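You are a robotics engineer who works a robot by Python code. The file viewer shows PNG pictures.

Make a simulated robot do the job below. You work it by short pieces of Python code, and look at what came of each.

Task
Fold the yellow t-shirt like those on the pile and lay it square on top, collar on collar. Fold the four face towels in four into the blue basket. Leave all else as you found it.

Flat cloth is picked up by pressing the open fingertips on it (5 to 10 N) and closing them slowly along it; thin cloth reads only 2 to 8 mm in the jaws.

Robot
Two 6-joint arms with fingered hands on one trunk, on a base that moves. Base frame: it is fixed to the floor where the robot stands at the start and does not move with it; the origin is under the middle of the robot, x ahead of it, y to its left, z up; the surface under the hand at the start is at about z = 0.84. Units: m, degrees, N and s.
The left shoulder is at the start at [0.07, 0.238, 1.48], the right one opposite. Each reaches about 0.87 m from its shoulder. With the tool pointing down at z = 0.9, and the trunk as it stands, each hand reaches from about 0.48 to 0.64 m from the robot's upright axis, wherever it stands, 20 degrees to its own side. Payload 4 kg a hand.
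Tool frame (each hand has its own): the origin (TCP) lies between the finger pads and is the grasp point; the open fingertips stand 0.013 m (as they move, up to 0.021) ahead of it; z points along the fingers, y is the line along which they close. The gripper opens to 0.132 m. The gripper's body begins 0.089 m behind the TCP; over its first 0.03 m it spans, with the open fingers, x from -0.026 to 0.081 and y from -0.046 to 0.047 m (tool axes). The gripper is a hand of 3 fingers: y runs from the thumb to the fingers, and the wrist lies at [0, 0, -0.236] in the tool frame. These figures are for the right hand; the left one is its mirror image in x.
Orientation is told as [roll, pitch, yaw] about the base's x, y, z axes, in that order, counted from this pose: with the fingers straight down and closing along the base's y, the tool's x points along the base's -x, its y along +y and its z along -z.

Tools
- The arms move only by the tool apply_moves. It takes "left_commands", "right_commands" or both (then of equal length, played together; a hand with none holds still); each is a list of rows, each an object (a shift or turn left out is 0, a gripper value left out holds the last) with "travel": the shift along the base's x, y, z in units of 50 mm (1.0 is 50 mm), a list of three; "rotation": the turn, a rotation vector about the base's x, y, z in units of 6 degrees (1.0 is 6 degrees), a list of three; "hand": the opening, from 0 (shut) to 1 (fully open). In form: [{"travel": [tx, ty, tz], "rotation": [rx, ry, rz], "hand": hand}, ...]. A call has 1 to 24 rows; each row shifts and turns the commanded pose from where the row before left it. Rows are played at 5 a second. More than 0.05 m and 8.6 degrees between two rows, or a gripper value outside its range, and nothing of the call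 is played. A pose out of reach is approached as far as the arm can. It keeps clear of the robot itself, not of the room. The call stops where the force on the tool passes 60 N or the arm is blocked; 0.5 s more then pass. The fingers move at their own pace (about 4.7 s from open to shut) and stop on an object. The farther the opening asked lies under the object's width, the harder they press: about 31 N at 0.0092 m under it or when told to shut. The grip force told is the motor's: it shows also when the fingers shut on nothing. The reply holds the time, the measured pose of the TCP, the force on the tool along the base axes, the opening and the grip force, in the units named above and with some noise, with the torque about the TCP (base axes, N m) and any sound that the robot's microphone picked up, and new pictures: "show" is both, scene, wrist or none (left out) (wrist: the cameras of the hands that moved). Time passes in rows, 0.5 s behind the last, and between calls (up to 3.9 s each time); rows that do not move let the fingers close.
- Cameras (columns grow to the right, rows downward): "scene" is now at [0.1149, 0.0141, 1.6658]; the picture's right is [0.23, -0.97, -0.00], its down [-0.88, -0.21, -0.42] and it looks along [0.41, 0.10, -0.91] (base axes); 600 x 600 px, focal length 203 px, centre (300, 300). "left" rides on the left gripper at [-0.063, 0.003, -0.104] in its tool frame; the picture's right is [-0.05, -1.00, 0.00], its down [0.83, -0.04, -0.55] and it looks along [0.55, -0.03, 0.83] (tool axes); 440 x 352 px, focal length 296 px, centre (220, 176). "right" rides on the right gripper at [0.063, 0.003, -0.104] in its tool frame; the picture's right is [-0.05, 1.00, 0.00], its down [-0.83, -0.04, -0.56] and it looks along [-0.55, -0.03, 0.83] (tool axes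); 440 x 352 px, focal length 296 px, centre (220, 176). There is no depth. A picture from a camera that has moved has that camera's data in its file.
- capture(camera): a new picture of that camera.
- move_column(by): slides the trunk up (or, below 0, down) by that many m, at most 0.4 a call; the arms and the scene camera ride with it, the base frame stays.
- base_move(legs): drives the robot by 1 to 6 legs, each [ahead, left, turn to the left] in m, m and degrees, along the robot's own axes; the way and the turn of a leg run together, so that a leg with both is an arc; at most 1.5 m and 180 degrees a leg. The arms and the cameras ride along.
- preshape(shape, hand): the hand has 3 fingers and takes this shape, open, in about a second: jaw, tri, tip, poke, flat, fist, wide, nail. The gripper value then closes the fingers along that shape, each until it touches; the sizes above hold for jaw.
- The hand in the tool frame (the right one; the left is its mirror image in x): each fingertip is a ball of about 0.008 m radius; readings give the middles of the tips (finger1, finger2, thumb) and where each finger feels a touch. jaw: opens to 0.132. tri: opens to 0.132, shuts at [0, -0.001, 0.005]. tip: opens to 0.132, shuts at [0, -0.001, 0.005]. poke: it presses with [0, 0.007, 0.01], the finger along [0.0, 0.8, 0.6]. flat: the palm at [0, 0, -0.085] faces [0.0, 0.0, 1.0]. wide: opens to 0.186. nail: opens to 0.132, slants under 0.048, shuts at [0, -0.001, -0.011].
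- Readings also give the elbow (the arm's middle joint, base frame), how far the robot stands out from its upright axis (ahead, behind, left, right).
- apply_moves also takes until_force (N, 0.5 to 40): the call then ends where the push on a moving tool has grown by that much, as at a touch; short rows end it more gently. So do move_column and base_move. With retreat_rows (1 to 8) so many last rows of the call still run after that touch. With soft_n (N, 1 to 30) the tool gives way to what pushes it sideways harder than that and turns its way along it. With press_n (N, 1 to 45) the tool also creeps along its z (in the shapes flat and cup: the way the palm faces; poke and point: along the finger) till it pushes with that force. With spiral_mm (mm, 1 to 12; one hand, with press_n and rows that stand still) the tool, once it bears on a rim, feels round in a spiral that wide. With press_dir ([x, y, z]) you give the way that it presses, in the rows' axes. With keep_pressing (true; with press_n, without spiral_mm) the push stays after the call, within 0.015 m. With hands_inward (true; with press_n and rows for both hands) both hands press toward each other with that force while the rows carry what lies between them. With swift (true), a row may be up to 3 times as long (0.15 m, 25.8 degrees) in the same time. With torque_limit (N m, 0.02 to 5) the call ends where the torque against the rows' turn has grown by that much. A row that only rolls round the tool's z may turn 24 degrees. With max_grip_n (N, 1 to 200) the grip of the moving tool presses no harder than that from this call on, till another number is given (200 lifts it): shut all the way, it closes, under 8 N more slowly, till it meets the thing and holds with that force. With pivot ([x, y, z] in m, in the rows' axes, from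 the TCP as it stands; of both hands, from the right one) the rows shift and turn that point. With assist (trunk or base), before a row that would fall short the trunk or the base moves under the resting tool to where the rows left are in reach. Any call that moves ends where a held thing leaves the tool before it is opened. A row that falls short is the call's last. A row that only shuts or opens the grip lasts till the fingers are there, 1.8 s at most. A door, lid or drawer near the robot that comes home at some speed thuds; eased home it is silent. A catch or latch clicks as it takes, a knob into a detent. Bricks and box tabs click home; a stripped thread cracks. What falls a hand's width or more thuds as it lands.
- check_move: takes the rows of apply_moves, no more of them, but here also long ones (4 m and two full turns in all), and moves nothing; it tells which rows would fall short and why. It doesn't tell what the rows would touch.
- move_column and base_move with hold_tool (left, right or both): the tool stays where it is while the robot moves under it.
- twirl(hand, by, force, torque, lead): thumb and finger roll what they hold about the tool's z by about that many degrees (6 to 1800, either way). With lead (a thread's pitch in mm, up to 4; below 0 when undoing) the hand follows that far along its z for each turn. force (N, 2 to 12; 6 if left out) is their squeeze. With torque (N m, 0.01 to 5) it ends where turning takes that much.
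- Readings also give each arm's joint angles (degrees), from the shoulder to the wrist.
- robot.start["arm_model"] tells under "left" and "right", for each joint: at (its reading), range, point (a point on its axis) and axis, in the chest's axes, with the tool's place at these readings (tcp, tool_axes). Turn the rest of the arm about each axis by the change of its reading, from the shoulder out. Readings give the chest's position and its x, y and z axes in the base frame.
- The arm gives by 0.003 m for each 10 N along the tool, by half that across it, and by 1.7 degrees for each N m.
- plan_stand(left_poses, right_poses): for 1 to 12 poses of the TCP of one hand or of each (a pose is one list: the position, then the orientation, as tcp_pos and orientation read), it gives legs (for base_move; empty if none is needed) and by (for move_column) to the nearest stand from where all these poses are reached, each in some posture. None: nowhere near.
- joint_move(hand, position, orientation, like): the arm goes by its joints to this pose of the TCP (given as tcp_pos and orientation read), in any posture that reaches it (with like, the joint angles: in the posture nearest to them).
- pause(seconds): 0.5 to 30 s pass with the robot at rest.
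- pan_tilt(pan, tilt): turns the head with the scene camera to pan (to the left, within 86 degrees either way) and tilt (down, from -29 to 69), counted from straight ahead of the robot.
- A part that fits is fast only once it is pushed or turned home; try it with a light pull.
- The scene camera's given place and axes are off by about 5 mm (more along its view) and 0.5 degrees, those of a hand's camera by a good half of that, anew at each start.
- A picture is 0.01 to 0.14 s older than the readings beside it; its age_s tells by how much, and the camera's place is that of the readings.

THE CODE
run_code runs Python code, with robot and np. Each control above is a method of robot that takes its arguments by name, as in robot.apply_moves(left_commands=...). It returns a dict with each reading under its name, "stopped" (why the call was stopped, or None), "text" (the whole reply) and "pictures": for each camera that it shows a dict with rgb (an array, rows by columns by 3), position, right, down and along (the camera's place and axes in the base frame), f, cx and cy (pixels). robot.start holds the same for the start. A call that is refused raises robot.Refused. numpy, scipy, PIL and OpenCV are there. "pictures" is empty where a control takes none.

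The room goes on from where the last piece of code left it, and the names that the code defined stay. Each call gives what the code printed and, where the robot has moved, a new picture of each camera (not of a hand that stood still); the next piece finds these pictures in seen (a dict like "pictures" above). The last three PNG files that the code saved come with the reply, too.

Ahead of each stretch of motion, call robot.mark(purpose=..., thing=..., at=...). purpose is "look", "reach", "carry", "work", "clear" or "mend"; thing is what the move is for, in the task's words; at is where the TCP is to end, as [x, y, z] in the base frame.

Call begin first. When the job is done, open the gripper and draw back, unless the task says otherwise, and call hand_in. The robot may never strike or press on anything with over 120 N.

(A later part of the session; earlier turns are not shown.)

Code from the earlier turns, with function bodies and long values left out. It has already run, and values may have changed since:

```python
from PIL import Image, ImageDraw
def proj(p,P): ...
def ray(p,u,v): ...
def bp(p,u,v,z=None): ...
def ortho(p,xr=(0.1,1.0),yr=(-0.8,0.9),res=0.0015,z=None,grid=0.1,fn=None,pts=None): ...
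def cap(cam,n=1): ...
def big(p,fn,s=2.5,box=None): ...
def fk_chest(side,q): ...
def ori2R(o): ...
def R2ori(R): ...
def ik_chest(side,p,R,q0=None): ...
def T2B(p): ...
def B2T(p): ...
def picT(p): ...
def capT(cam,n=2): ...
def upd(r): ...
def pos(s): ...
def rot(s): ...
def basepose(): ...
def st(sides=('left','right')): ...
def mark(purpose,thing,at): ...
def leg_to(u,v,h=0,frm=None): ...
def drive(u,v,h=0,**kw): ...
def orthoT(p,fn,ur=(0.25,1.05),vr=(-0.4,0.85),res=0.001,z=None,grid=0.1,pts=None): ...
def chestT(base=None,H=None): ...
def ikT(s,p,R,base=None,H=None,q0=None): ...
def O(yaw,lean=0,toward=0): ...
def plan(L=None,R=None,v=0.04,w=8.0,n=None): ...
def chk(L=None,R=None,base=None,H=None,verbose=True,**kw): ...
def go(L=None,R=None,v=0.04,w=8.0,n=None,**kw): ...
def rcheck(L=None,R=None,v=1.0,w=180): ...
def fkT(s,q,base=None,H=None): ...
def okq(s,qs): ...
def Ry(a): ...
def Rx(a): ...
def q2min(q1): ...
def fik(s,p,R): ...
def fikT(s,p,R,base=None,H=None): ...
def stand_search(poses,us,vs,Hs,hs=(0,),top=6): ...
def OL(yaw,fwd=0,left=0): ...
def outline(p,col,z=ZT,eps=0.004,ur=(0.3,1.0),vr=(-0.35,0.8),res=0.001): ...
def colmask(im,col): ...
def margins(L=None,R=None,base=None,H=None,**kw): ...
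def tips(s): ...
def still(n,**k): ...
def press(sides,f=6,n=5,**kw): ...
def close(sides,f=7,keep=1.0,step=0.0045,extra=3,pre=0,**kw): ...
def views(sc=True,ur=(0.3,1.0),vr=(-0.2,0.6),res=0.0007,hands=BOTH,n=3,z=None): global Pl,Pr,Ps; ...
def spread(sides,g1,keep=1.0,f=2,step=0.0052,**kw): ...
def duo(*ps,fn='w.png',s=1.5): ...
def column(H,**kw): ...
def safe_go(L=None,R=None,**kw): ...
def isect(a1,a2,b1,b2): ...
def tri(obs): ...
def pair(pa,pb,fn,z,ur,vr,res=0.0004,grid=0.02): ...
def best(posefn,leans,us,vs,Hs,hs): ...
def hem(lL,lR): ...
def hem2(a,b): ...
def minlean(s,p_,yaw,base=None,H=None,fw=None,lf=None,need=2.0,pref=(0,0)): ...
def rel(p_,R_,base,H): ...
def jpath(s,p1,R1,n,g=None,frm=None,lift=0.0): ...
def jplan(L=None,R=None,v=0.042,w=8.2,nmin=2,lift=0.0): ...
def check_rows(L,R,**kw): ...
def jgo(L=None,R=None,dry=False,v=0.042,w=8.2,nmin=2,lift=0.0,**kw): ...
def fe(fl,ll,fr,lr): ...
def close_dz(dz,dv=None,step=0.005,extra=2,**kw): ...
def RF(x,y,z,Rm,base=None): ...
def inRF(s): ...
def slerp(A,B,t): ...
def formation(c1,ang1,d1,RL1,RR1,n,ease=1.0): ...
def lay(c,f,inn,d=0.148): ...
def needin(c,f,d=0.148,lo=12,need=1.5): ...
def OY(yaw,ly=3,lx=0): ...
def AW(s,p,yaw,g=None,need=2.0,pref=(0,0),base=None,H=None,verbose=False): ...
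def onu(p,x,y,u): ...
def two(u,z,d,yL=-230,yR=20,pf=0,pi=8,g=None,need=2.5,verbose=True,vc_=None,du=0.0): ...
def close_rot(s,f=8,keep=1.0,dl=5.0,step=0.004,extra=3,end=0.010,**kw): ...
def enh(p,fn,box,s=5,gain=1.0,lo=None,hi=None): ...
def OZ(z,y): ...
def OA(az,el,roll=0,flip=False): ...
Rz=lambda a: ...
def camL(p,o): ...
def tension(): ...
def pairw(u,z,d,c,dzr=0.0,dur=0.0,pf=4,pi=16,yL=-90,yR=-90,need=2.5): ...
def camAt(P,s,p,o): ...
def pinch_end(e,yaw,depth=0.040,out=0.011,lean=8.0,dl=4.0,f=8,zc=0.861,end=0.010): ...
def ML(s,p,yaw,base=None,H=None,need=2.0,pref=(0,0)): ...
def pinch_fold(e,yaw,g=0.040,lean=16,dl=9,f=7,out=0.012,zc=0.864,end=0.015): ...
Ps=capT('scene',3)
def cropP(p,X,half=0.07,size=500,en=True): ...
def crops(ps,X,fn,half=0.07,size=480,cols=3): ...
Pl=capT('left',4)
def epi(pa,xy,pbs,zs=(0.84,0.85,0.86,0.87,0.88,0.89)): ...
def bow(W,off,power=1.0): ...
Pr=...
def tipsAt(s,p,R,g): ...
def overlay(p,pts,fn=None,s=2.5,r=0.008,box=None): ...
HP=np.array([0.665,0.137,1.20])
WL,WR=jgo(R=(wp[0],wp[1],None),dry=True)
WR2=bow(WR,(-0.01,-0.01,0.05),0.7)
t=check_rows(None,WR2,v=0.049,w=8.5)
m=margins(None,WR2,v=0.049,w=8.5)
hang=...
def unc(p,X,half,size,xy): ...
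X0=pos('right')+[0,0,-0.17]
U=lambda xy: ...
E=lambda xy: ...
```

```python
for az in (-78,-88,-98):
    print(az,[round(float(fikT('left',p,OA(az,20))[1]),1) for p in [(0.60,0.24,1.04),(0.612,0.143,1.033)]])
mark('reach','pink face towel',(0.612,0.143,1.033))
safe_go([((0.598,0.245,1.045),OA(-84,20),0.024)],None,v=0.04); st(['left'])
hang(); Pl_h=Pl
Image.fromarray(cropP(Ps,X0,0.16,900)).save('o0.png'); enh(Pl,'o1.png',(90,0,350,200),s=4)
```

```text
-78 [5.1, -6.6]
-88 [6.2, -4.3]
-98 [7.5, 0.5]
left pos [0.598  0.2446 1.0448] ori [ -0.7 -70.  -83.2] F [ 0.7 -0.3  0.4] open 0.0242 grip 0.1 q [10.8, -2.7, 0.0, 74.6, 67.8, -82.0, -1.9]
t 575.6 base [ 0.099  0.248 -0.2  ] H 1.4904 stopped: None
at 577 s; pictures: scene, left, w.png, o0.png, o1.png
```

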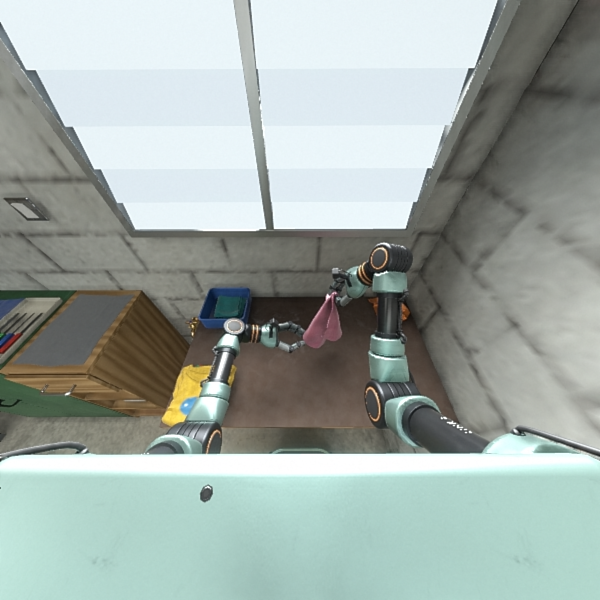

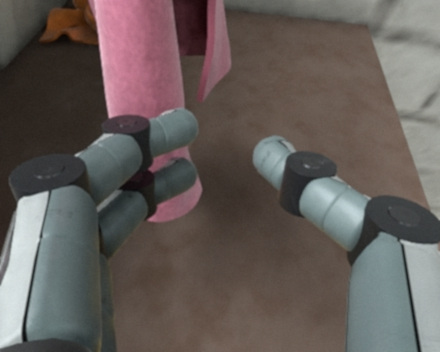

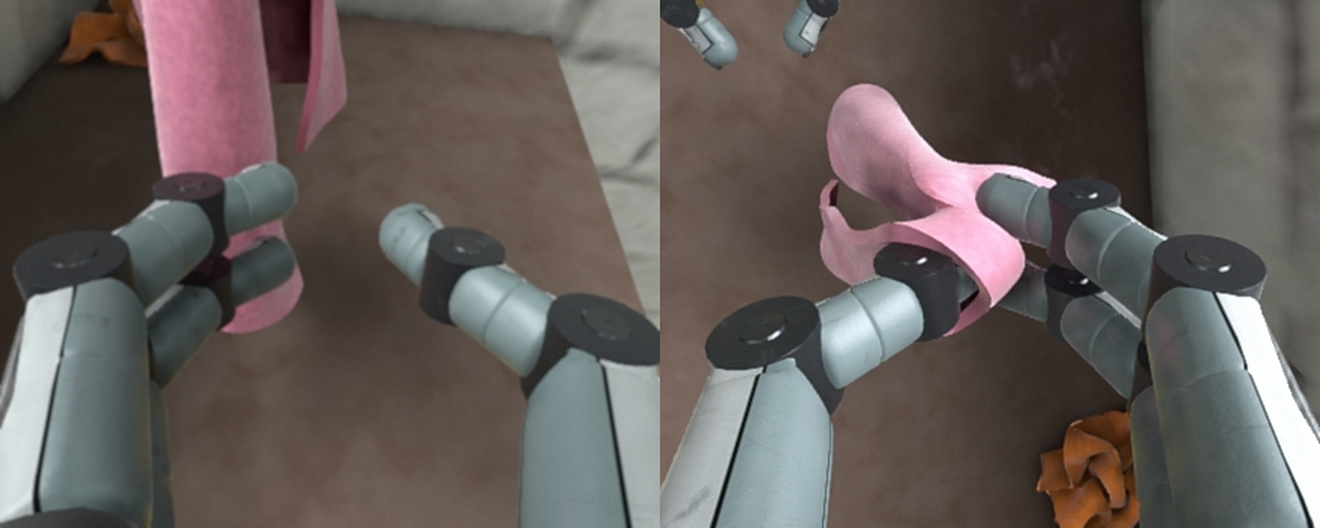

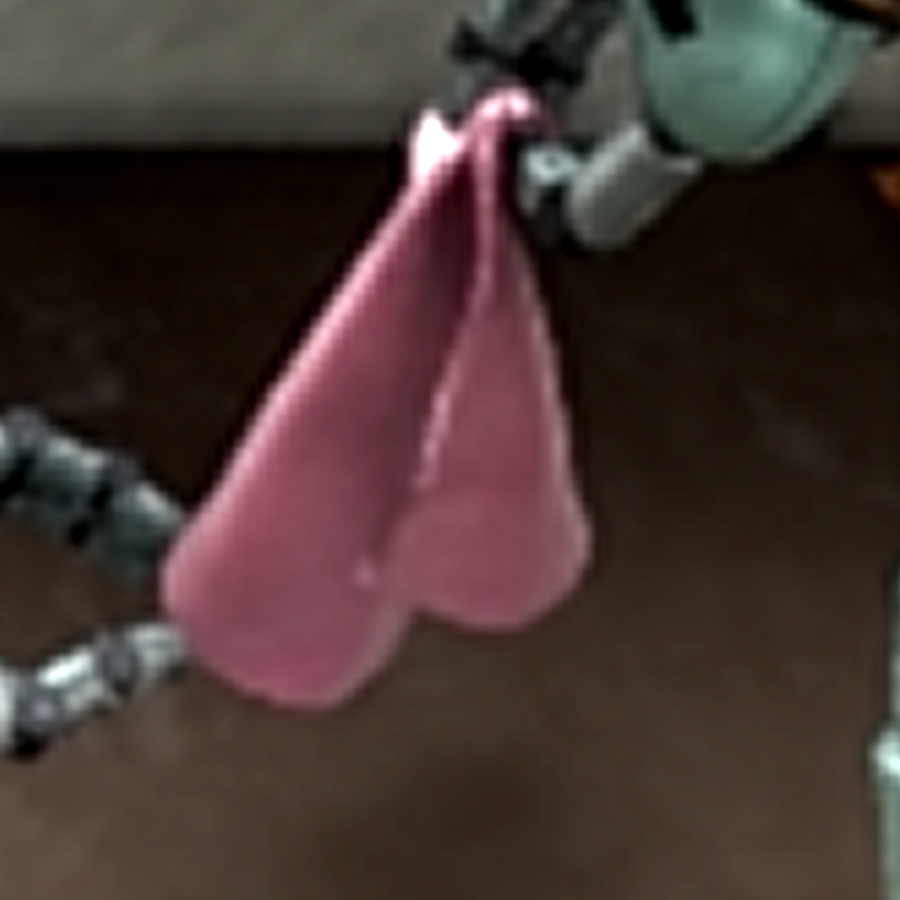

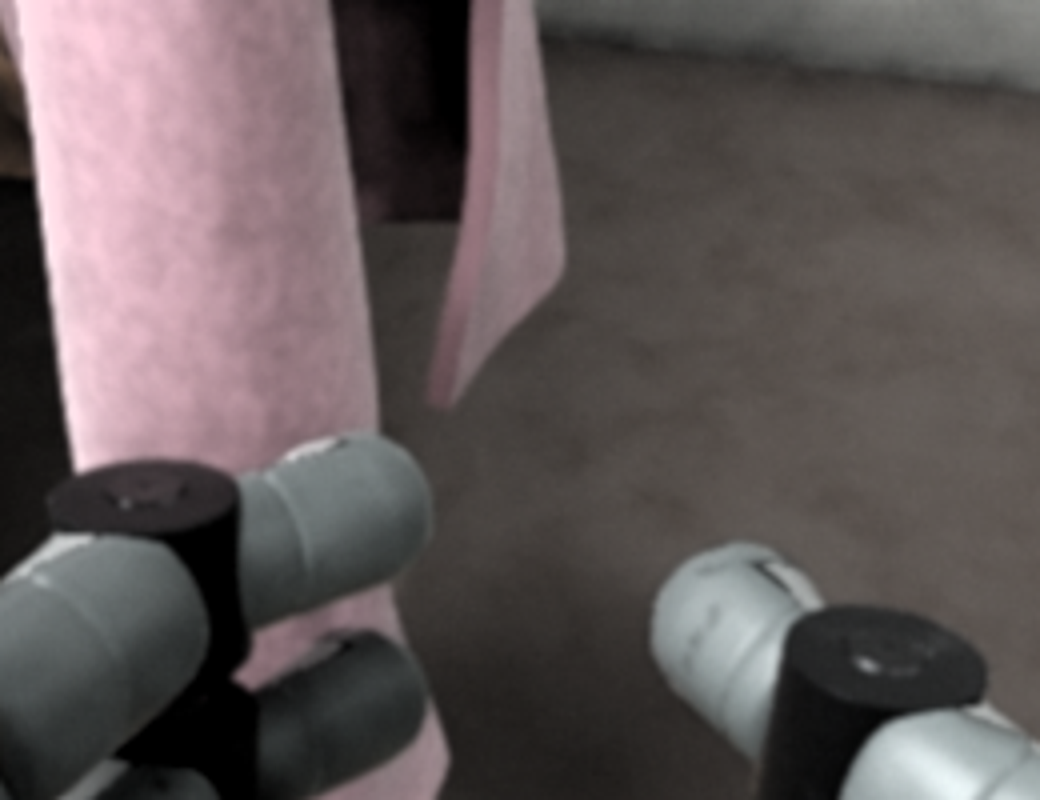

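```python
print('corner',tri([(Pl,(199.6,101.5)),(Pr,E((158,398)))]),tri([(Pl,(199.6,101.5)),(Ps,unc(Ps,X0,0.16,900,(362,575)))]))
print('side lobe',tri([(Pl,(231,67)),(Pr,E((92,620)))]),tri([(Pl,(231,67)),(Ps,unc(Ps,X0,0.16,900,(500,630)))]))
print('edge pts',[onu(Pl,*xy,0.62) if False else None for xy in []])
for xy in [(206,70),(210,40),(211,5)]:
    print(xy,[(z,bp(Pl,*xy,z)[:2].round(3).tolist(),((proj(Pr,bp(Pl,*xy,z))[0]-[90,40])*5).round().tolist()) for z in (1.02,1.035,1.05,1.065,1.08)])
for du,dv in [(0,0.05),(0.03,0.03),(0.03,0.05),(0.05,0.04),(0.06,0.06)]:
    p=HP+[du,dv,0]; print(du,dv,'right',round(float(fikT('right',p,rot('right'))[1]),1),ML('right',p,-90,pref=(18,24)),'left',[round(float(fikT('left',np.array([0.612+du,0.143+dv,1.033]),OA(az,el))[1]),1) for az,el in [(-80,20),(-88,20),(-80,10),(-88,10)]])
```

```text
corner (array([0.622 , 0.1655, 1.0084]), [2.2, 1.6]) (array([0.6214, 0.1703, 1.0143]), [3.4, 0.6])
side lobe (array([0.6041, 0.125 , 1.0106]), [0.6, 0.5]) (array([0.6042, 0.123 , 1.0098]), [0.8, 0.2])
edge pts []
(206, 70) [(1.02, [0.619, 0.146], [148.0, 501.0]), (1.035, [0.616, 0.168], [104.0, 380.0]), (1.05, [0.613, 0.19], [53.0, 240.0]), (1.065, [0.61, 0.212], [-6.0, 76.0]), (1.08, [0.607, 0.234], [-77.0, -119.0])]
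(210, 40) [(1.02, [0.622, 0.108], [198.0, 697.0]), (1.035, [0.619, 0.135], [152.0, 567.0]), (1.05, [0.615, 0.161], [98.0, 416.0]), (1.065, [0.612, 0.188], [36.0, 238.0]), (1.08, [0.608, 0.215], [-39.0, 27.0])]
(211, 5) [(1.02, [0.629, 0.051], [282.0, 966.0]), (1.035, [0.625, 0.085], [233.0, 825.0]), (1.05, [0.621, 0.119], [175.0, 660.0]), (1.065, [0.616, 0.153], [107.0, 466.0]), (1.08, [0.612, 0.187], [26.0, 233.0])]
0 0.05 right -6.1 (12, 32) left [-0.1, 1.2, 2.0, 3.6]
0.03 0.03 right 1.4 (16, 24) left [-1.4, 1.9, 1.2, 5.7]
0.03 0.05 right -2.1 (12, 28) left [0.8, 3.7, 3.1, 7.1]
0.05 0.04 right 1.7 (16, 24) left [1.3, 5.4, 4.5, -11.9]
0.06 0.06 right -0.3 (16, 28) left [4.3, 7.7, 7.5, -14.7]
at 577 s; pictures: none, as the robot has not moved
```

```python
HP2=HP+[0.05,0.04,0]
Rw=AW('right',HP2,-90,None,need=2,pref=(18,24),verbose=True)
safe_go([((0.655,0.268,1.04),OA(-84,18),0.024)],[Rw],n=5); st()
hang(); X0=pos('right')+[0,0,-0.17]; enh(Pl,'o1.png',(90,0,350,200),s=4); enh(Pr,'o0.png',(0,0,290,230),s=3.5)
```

```text
right [0.715 0.177 1.2  ] -90 16 24
left pos [0.6557 0.2684 1.0394] ori [  0.1 -71.9 -84.3] F [ 0.6 -0.2  0.3] open 0.0242 grip 0.0 q [23.6, 0.6, 0.0, 54.5, 73.8, -81.0, -9.8]
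right pos [0.7156 0.1774 1.1996] ori [ 17.   23.6 -86.5] F [-1.3  0.4  0.7] open 0.0055 grip 31.2 q [34.8, -11.9, 0.0, 90.6, 12.8, -106.7, 11.0]
t 578.7 base [ 0.099  0.248 -0.2  ] H 1.4903 stopped: None
at 584 s; pictures: scene, right, left, w.png, o1.png, o0.png
```

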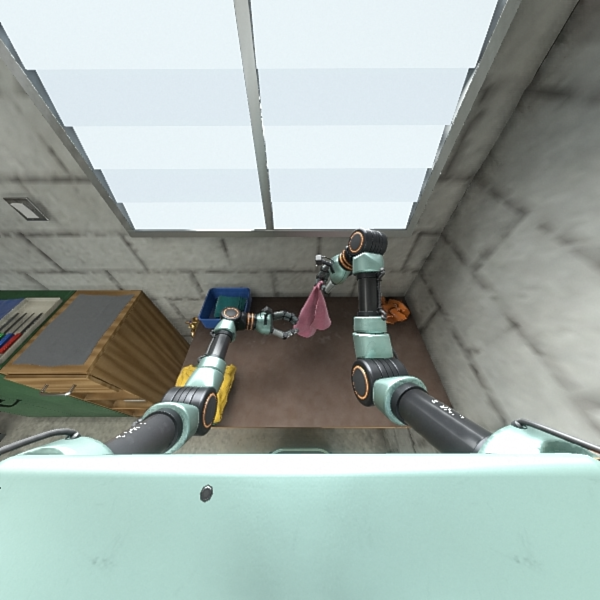

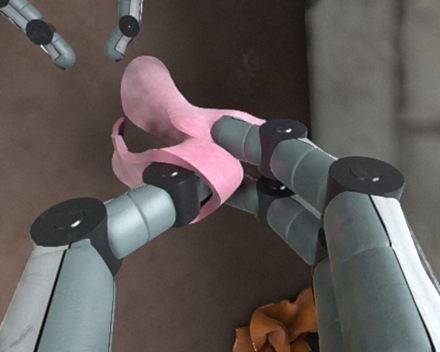

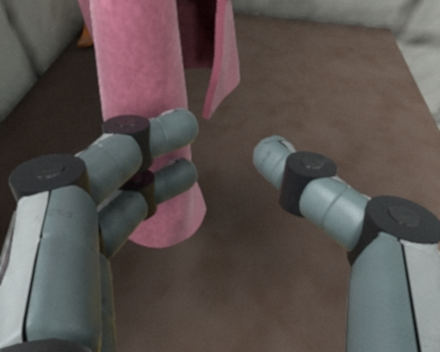

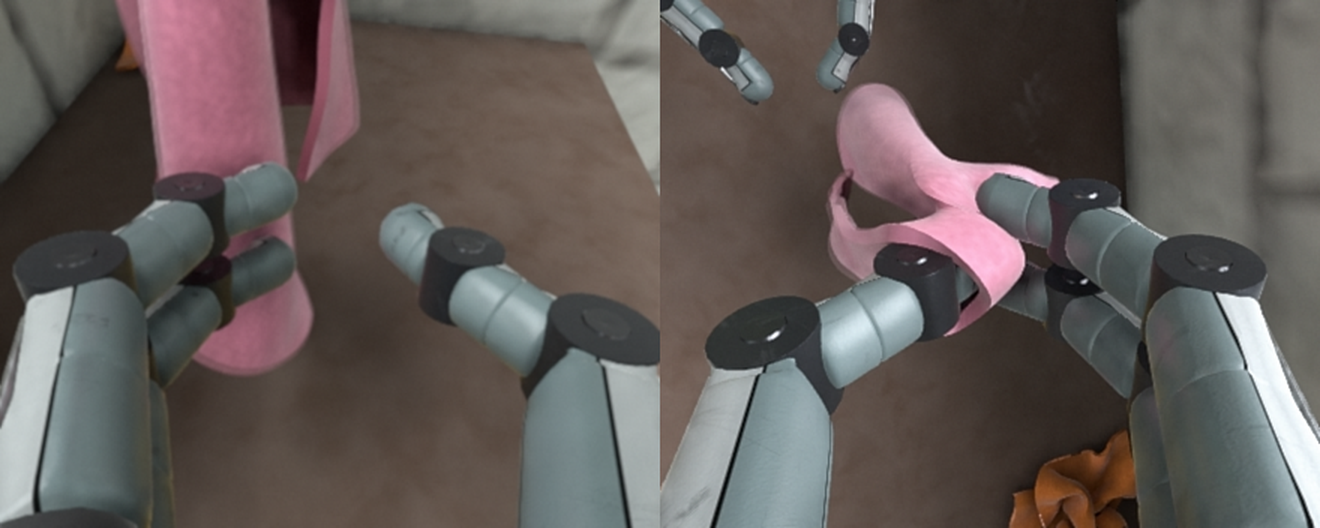

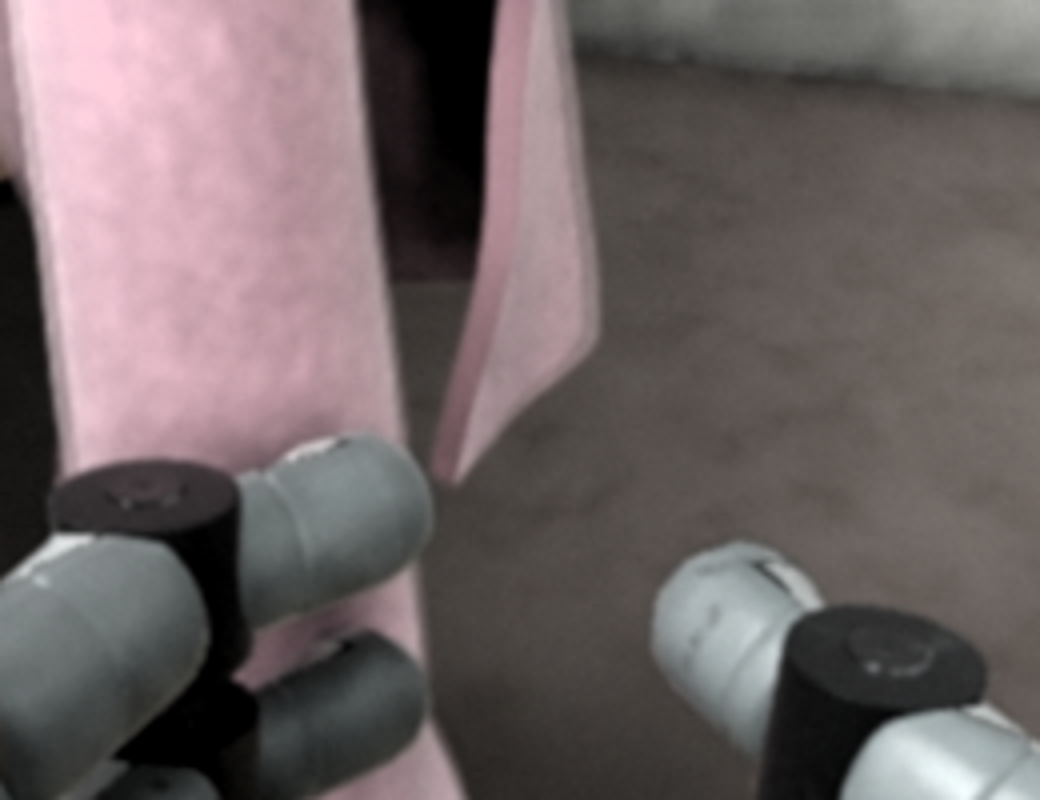

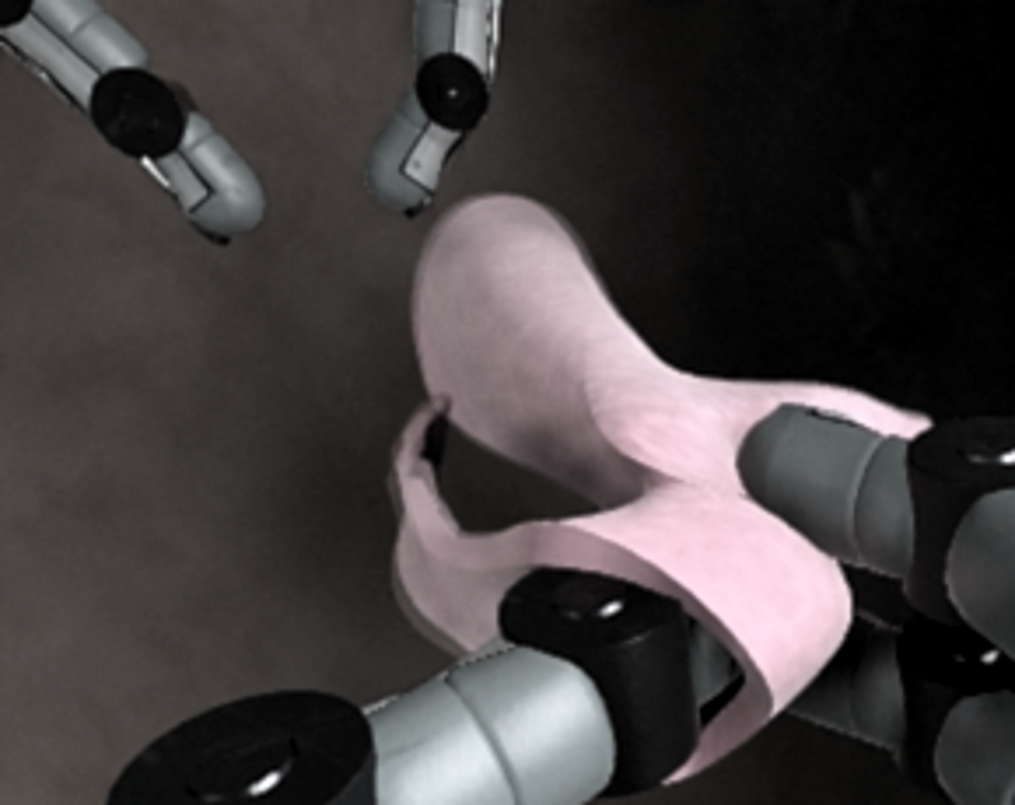

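```python
Pl=capT('left',1); Pr=capT('right',1)
Cn=np.array([0.672,0.207,1.009]); print(proj(Pl,Cn)[0],proj(Pr,Cn)[0], 'seen',(445/4+90,483/4),(445/3.5,400/3.5))
RL=OA(-84,18)
L=[((0.658,0.236,1.036),RL,0.024),((0.665,0.211,1.034),RL,0.024),((0.665,0.188,1.033),RL,0.024)]
print(margins(L,None))
safe_go(L,None,v=[0.018,0.014,0.013]); st(['left'])
Pl=capT('left',1); Pr=capT('right',1); duo(Pl,Pr)
enh(Pr,'o0.png',(0,0,290,230),s=3.5)
```

```text
[202.99573513 118.95429891] [126.39665833 117.64750638] seen (201.25, 120.75) (127.14285714285714, 114.28571428571429)
{'left': (4.6, 2, 3)}
left pos [0.6647 0.1874 1.0328] ori [  0.2 -71.9 -84.3] F [ 0.5 -0.5  0.3] open 0.0242 grip 0.1 q [27.8, -7.7, 0.0, 45.9, 68.1, -74.4, -12.3]
t 585.5 base [ 0.099  0.248 -0.2  ] H 1.4904 stopped: None
at 587 s; pictures: scene, left, w.png, o0.png
```

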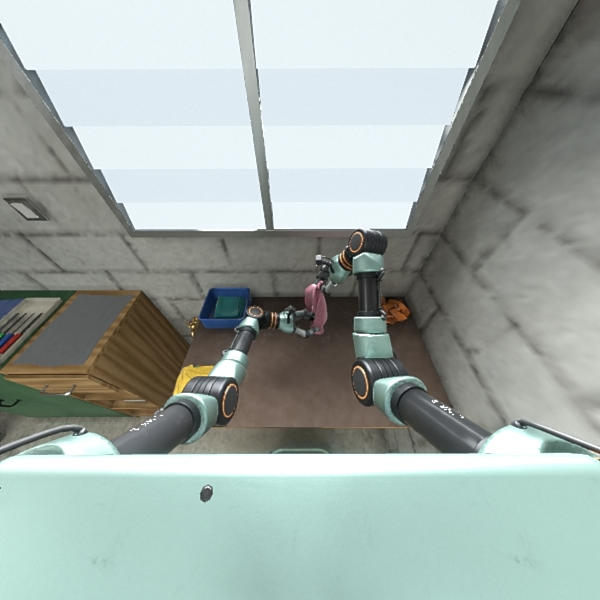

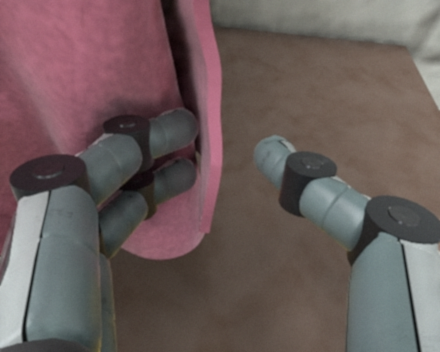

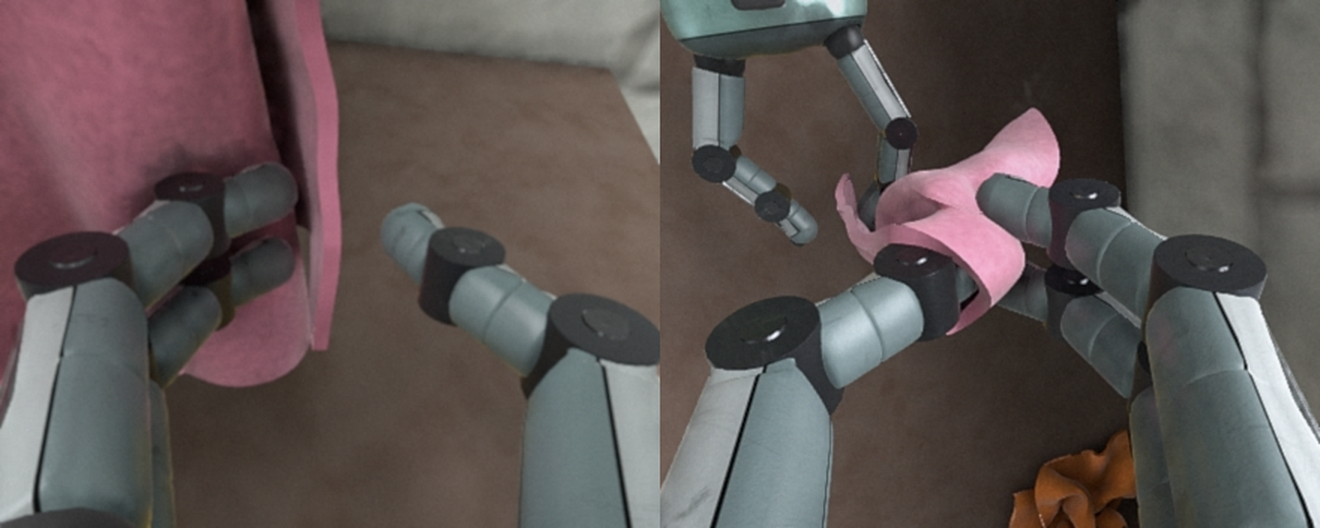

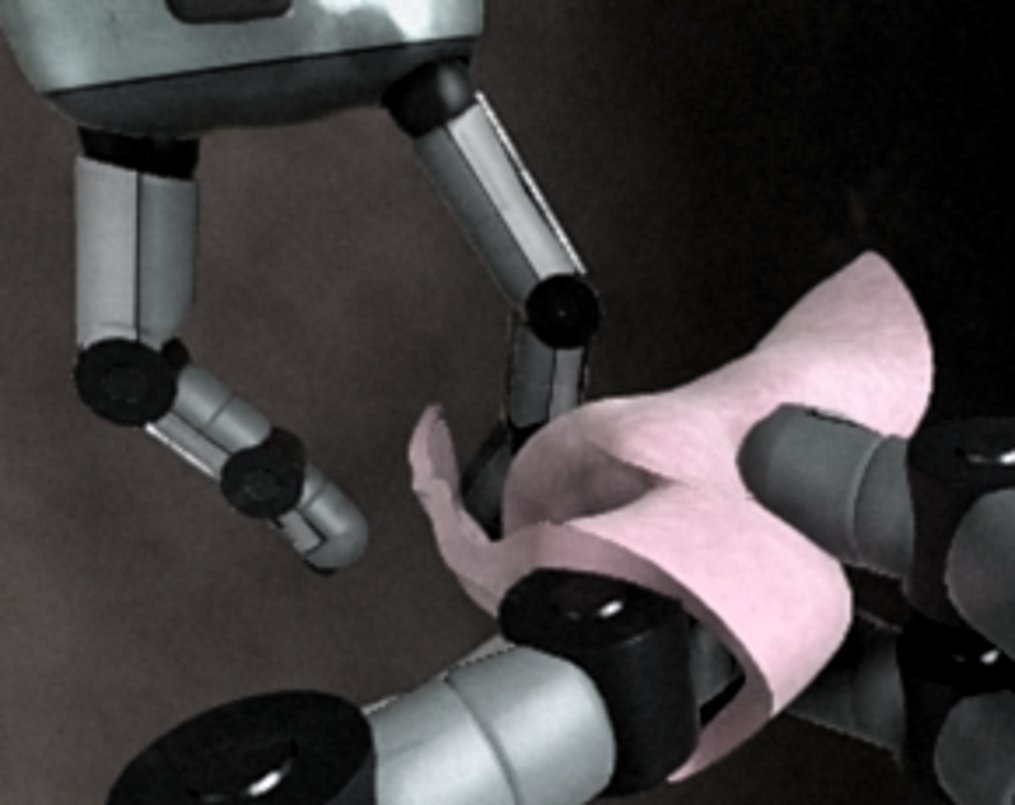

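```python
X,e=tri([(Pl,(213,233)),(Pr,(124.3,115.7))]); print(X,e,'in tool',(rot('left').T@(X-pos('left'))).round(4))
loc=rot('left').T@(X-pos('left'))
if loc[2]<-0.004:
    close(['left'],f=0,keep=0.5,step=0.006,extra=3); st(['left'])
    Pl=capT('left',1); Pr=capT('right',1); duo(Pl,Pr)
```

```text
[0.6674 0.2082 1.0124] [7.6, 3.4] in tool [ 0.0257  0.0048 -0.0131]
left pos [0.67   0.1875 1.0331] ori [  0.2 -71.9 -84.3] F [ 0.8 -0.1  0.7] open 0.0 grip 31.5 q [29.3, -7.6, 0.0, 43.6, 68.6, -74.0, -13.1]
t 589.5 base [ 0.099  0.248 -0.2  ] H 1.4904 stopped: None
at 591 s; pictures: scene, left, w.png
```

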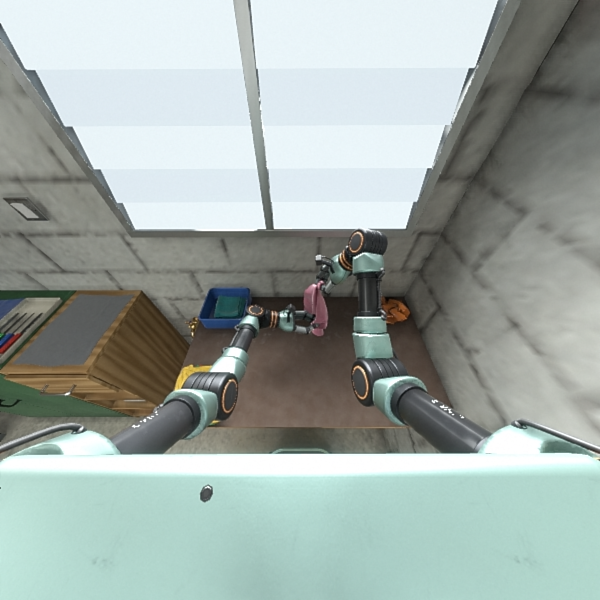

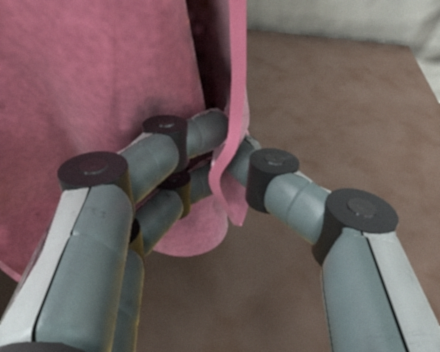

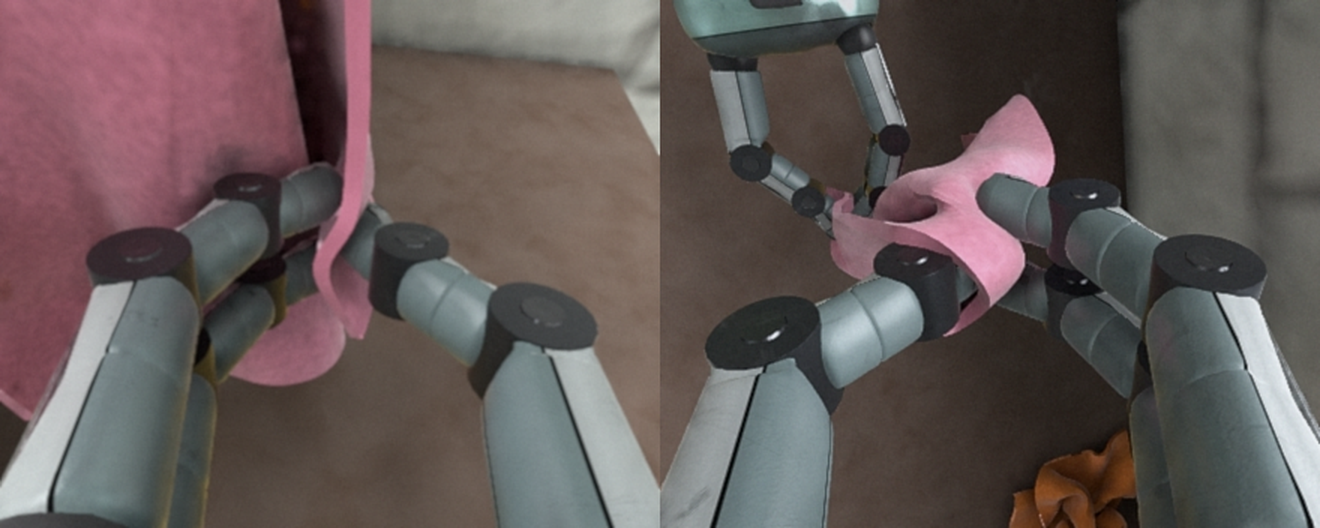

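```python
mark('work','pink face towel',(0.685,0.35,1.135))
l2,r2=pairw(0.685,1.135,0.098,0.25)
l1=((0.68,0.275,1.07),OA(-87,42),None); r1=AW('right',(0.703,0.165,1.172),-90,None,pref=(12,22),need=2,verbose=True)
print(margins([l1,l2],[r1,r2]))
safe_go([l1,l2],[r1,r2],v=0.028); st(); print('tension',tension())
hang(); X0=(pos('left')+pos('right'))/2+[0,0,-0.12]; Image.fromarray(cropP(Ps,X0,0.22,900)).save('o0.png')
```

```text
left [0.685 0.348 1.135] -90 4 -20
right [0.685 0.152 1.135] -90 4 16
right [0.703 0.165 1.172] -90 12 22
{'left': (4.9, 7, 8), 'right': (2.6, 0, 8)}
left pos [0.6847 0.3475 1.1347] ori [  4.3 -20.  -90.9] F [ 0.7 -0.3  0. ] open 0.0 grip 30.8 q [33.3, -8.6, 0.0, 83.5, 13.3, -110.6, 9.7]
right pos [0.6843 0.1521 1.135 ] ori [  4.   16.  -89.5] F [-0.4  0.1  0.5] open 0.0046 grip 30.9 q [33.9, -11.3, 0.0, 83.0, 6.6, -111.5, 8.5]
t 593.9 base [ 0.099  0.248 -0.2  ] H 1.4904 stopped: None
tension 0.2126635305471331
at 599 s; pictures: scene, right, left, w.png, o0.png
```

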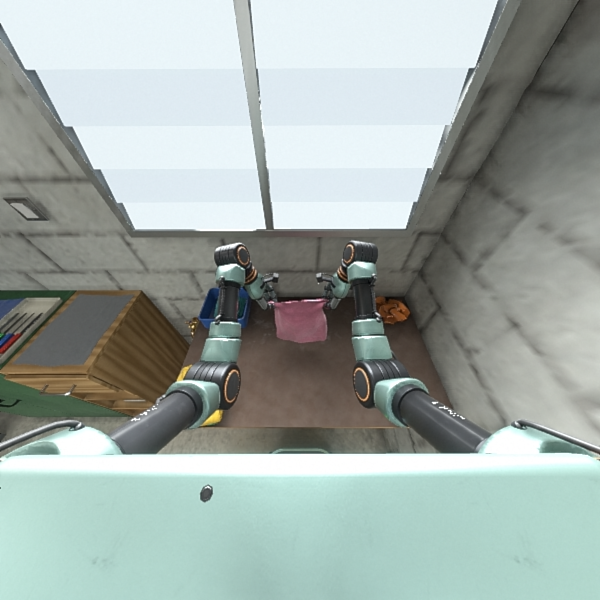

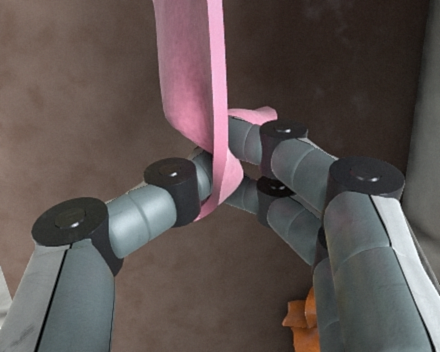

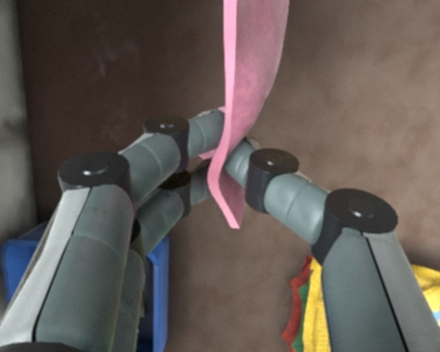

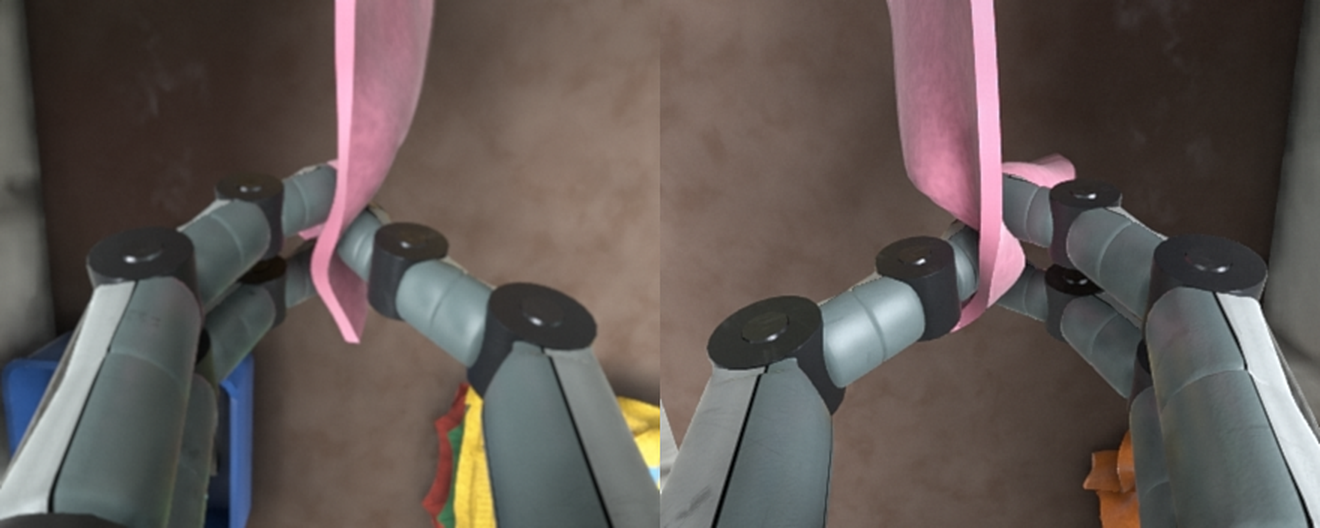

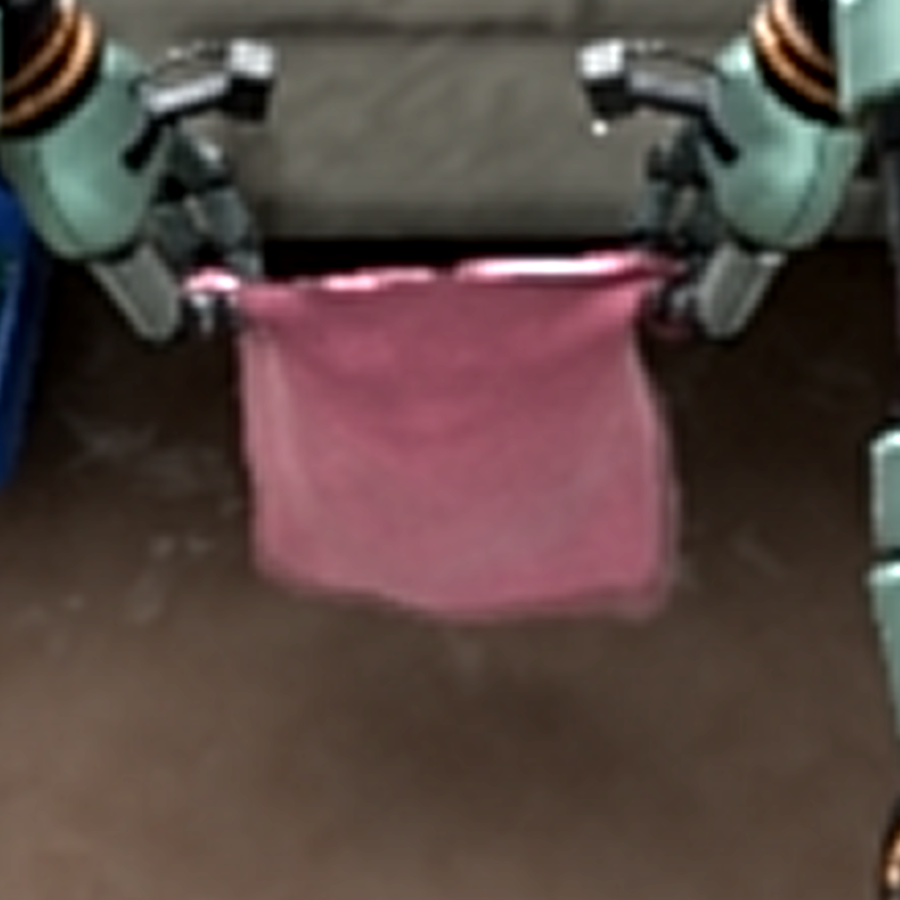

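```python
Ps=capT('scene',3); Image.fromarray(cropP(Ps,X0,0.22,900)).save('o0.png')
for xy in [(262,572),(460,612),(660,605)]:
    print(xy,[onu(Ps,*unc(Ps,X0,0.22,900,xy),u_).round(3).tolist() for u_ in (0.665,0.685,0.705)])
```

```text
(262, 572) [[0.665, 0.348, 0.93], [0.685, 0.352, 0.894], [0.705, 0.357, 0.858]]
(460, 612) [[0.665, 0.244, 0.886], [0.685, 0.244, 0.848], [0.705, 0.244, 0.811]]
(660, 605) [[0.665, 0.137, 0.893], [0.685, 0.132, 0.856], [0.705, 0.126, 0.819]]
at 600 s; pictures: o0.png
```

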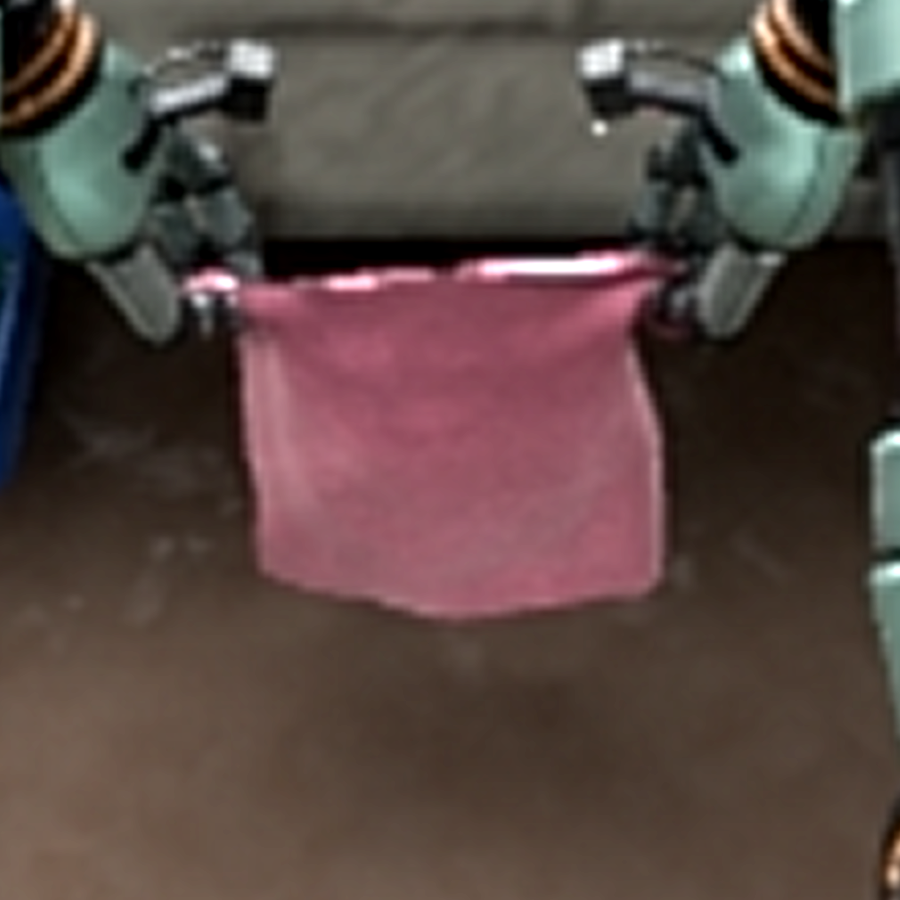

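```python
mark('work','pink face towel',(0.505,0.35,0.93))
W=[pairw(u,z,0.100,0.25,dzr=-0.003) for u,z in [(0.678,1.094),(0.63,1.061),(0.565,0.994),(0.505,0.93)]]
L=[w[0] for w in W]; R=[w[1] for w in W]; print(margins(L,R))
safe_go(L,R,v=[0.022,0.026,0.028,0.028]); st(); print('tension',tension())
views(ur=(0.42,0.76),vr=(0.05,0.45),res=0.0004,z=0.845)
```

```text
left [0.678 0.35  1.094] -90 4 -20
right [0.678 0.15  1.091] -90 2 16
left [0.63  0.35  1.061] -90 4 -24
right [0.63  0.15  1.058] -90 2 24
left [0.565 0.35  0.994] -90 4 -26
right [0.565 0.15  0.991] -90 4 26
left [0.505 0.35  0.93 ] -90 4 -26
right [0.505 0.15  0.927] -90 4 26
{'left': (2.8, 3, 10), 'right': (2.6, 4, 10)}
left pos [0.5048 0.35   0.9301] ori [  4.6 -26.  -91. ] F [ 0.8 -1.   0.3] open 0.0 grip 31.3 q [-5.5, -5.9, 0.0, 95.9, 20.2, -86.3, -1.2]
right pos [0.5055 0.1508 0.9272] ori [  4.1  25.8 -88.8] F [-0.4  1.   0.8] open 0.0046 grip 30.7 q [-4.7, -6.5, 0.0, 94.6, 19.4, -86.5, -1.7]
t 602.9 base [ 0.099  0.248 -0.2  ] H 1.4904 stopped: None
tension 1.0372447385813328
at 603 s; pictures: scene, right, left, o0.png, w.png
```

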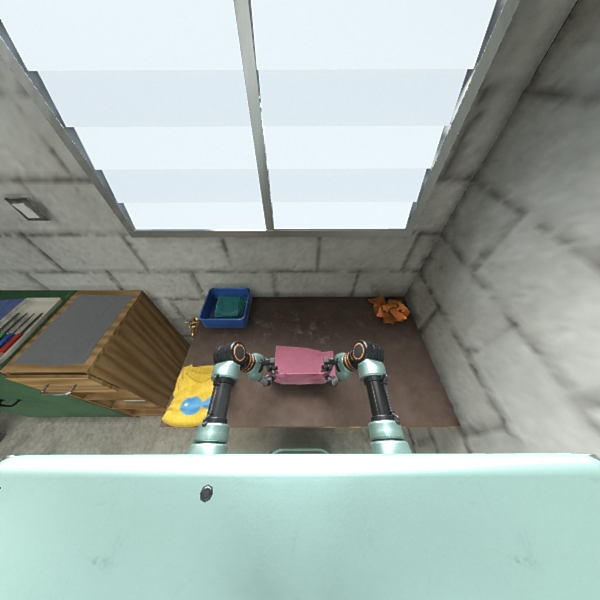

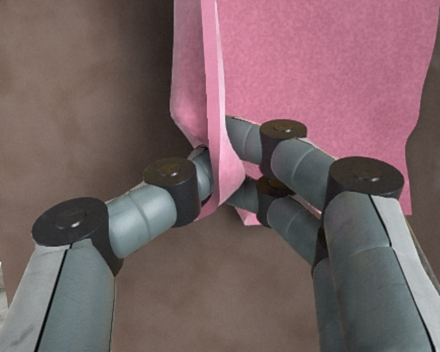

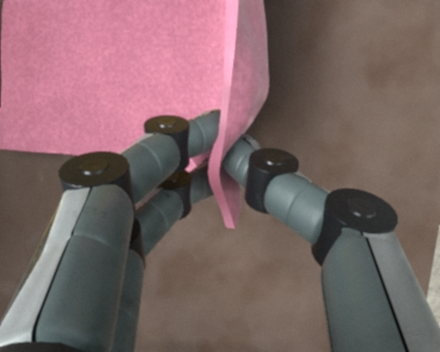

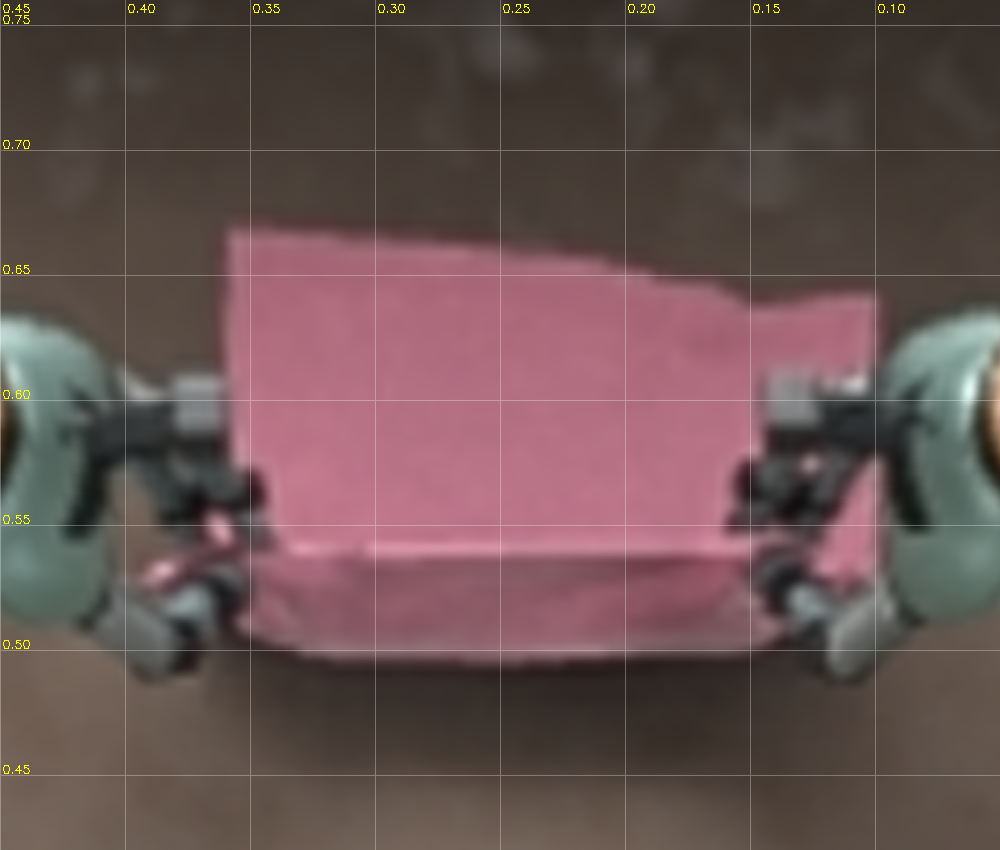

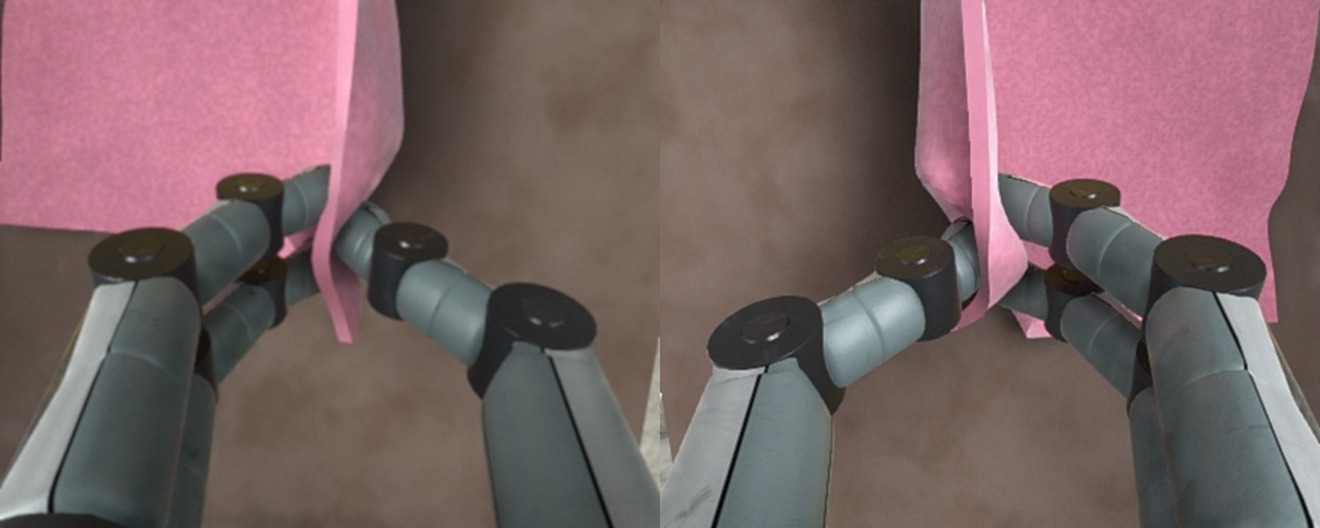

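```python
mark('work','pink face towel',(0.633,0.336,0.872))
W=[pairw(u,z,0.0995,c,dzr=-0.002,dur=du,yL=y,yR=y) for u,z,c,du,y in [(0.552,0.924,0.243,-0.010,-93),(0.595,0.900,0.238,-0.020,-96),(0.617,0.880,0.237,-0.022,-96)]]
L=[w[0] for w in W]; R=[w[1] for w in W]; print(margins(L,R))
safe_go(L,R,v=[0.024,0.022,0.016]); st(); print('tension',tension())
views(ur=(0.42,0.76),vr=(0.05,0.45),res=0.0004,z=0.85)
```

```text
left [0.552 0.342 0.924] -93 4 -26
right [0.542 0.144 0.922] -93 0 22
left [0.595 0.338 0.9  ] -96 4 -24
right [0.575 0.138 0.898] -96 4 20
left [0.617 0.336 0.88 ] -96 2 -22
right [0.595 0.137 0.878] -96 4 18
{'left': (2.7, 3, 5), 'right': (2.5, 0, 5)}
left pos [0.6179 0.3367 0.8798] ori [  4.3 -21.9 -96.8] F [ 0.7 -0.6  0.4] open 0.0 grip 31.5 q [20.2, -6.6, 0.0, 56.3, 16.6, -74.2, -8.0]
right pos [0.5955 0.1372 0.8777] ori [  2.3  18.5 -95.7] F [-0.4  0.5  0.8] open 0.0046 grip 31.0 q [13.0, -6.4, 0.0, 66.9, 12.2, -75.6, 4.5]
t 605.6 base [ 0.099  0.248 -0.2  ] H 1.4904 stopped: None
tension 0.5765686760401345
at 606 s; pictures: scene, right, left, o0.png, w.png
```

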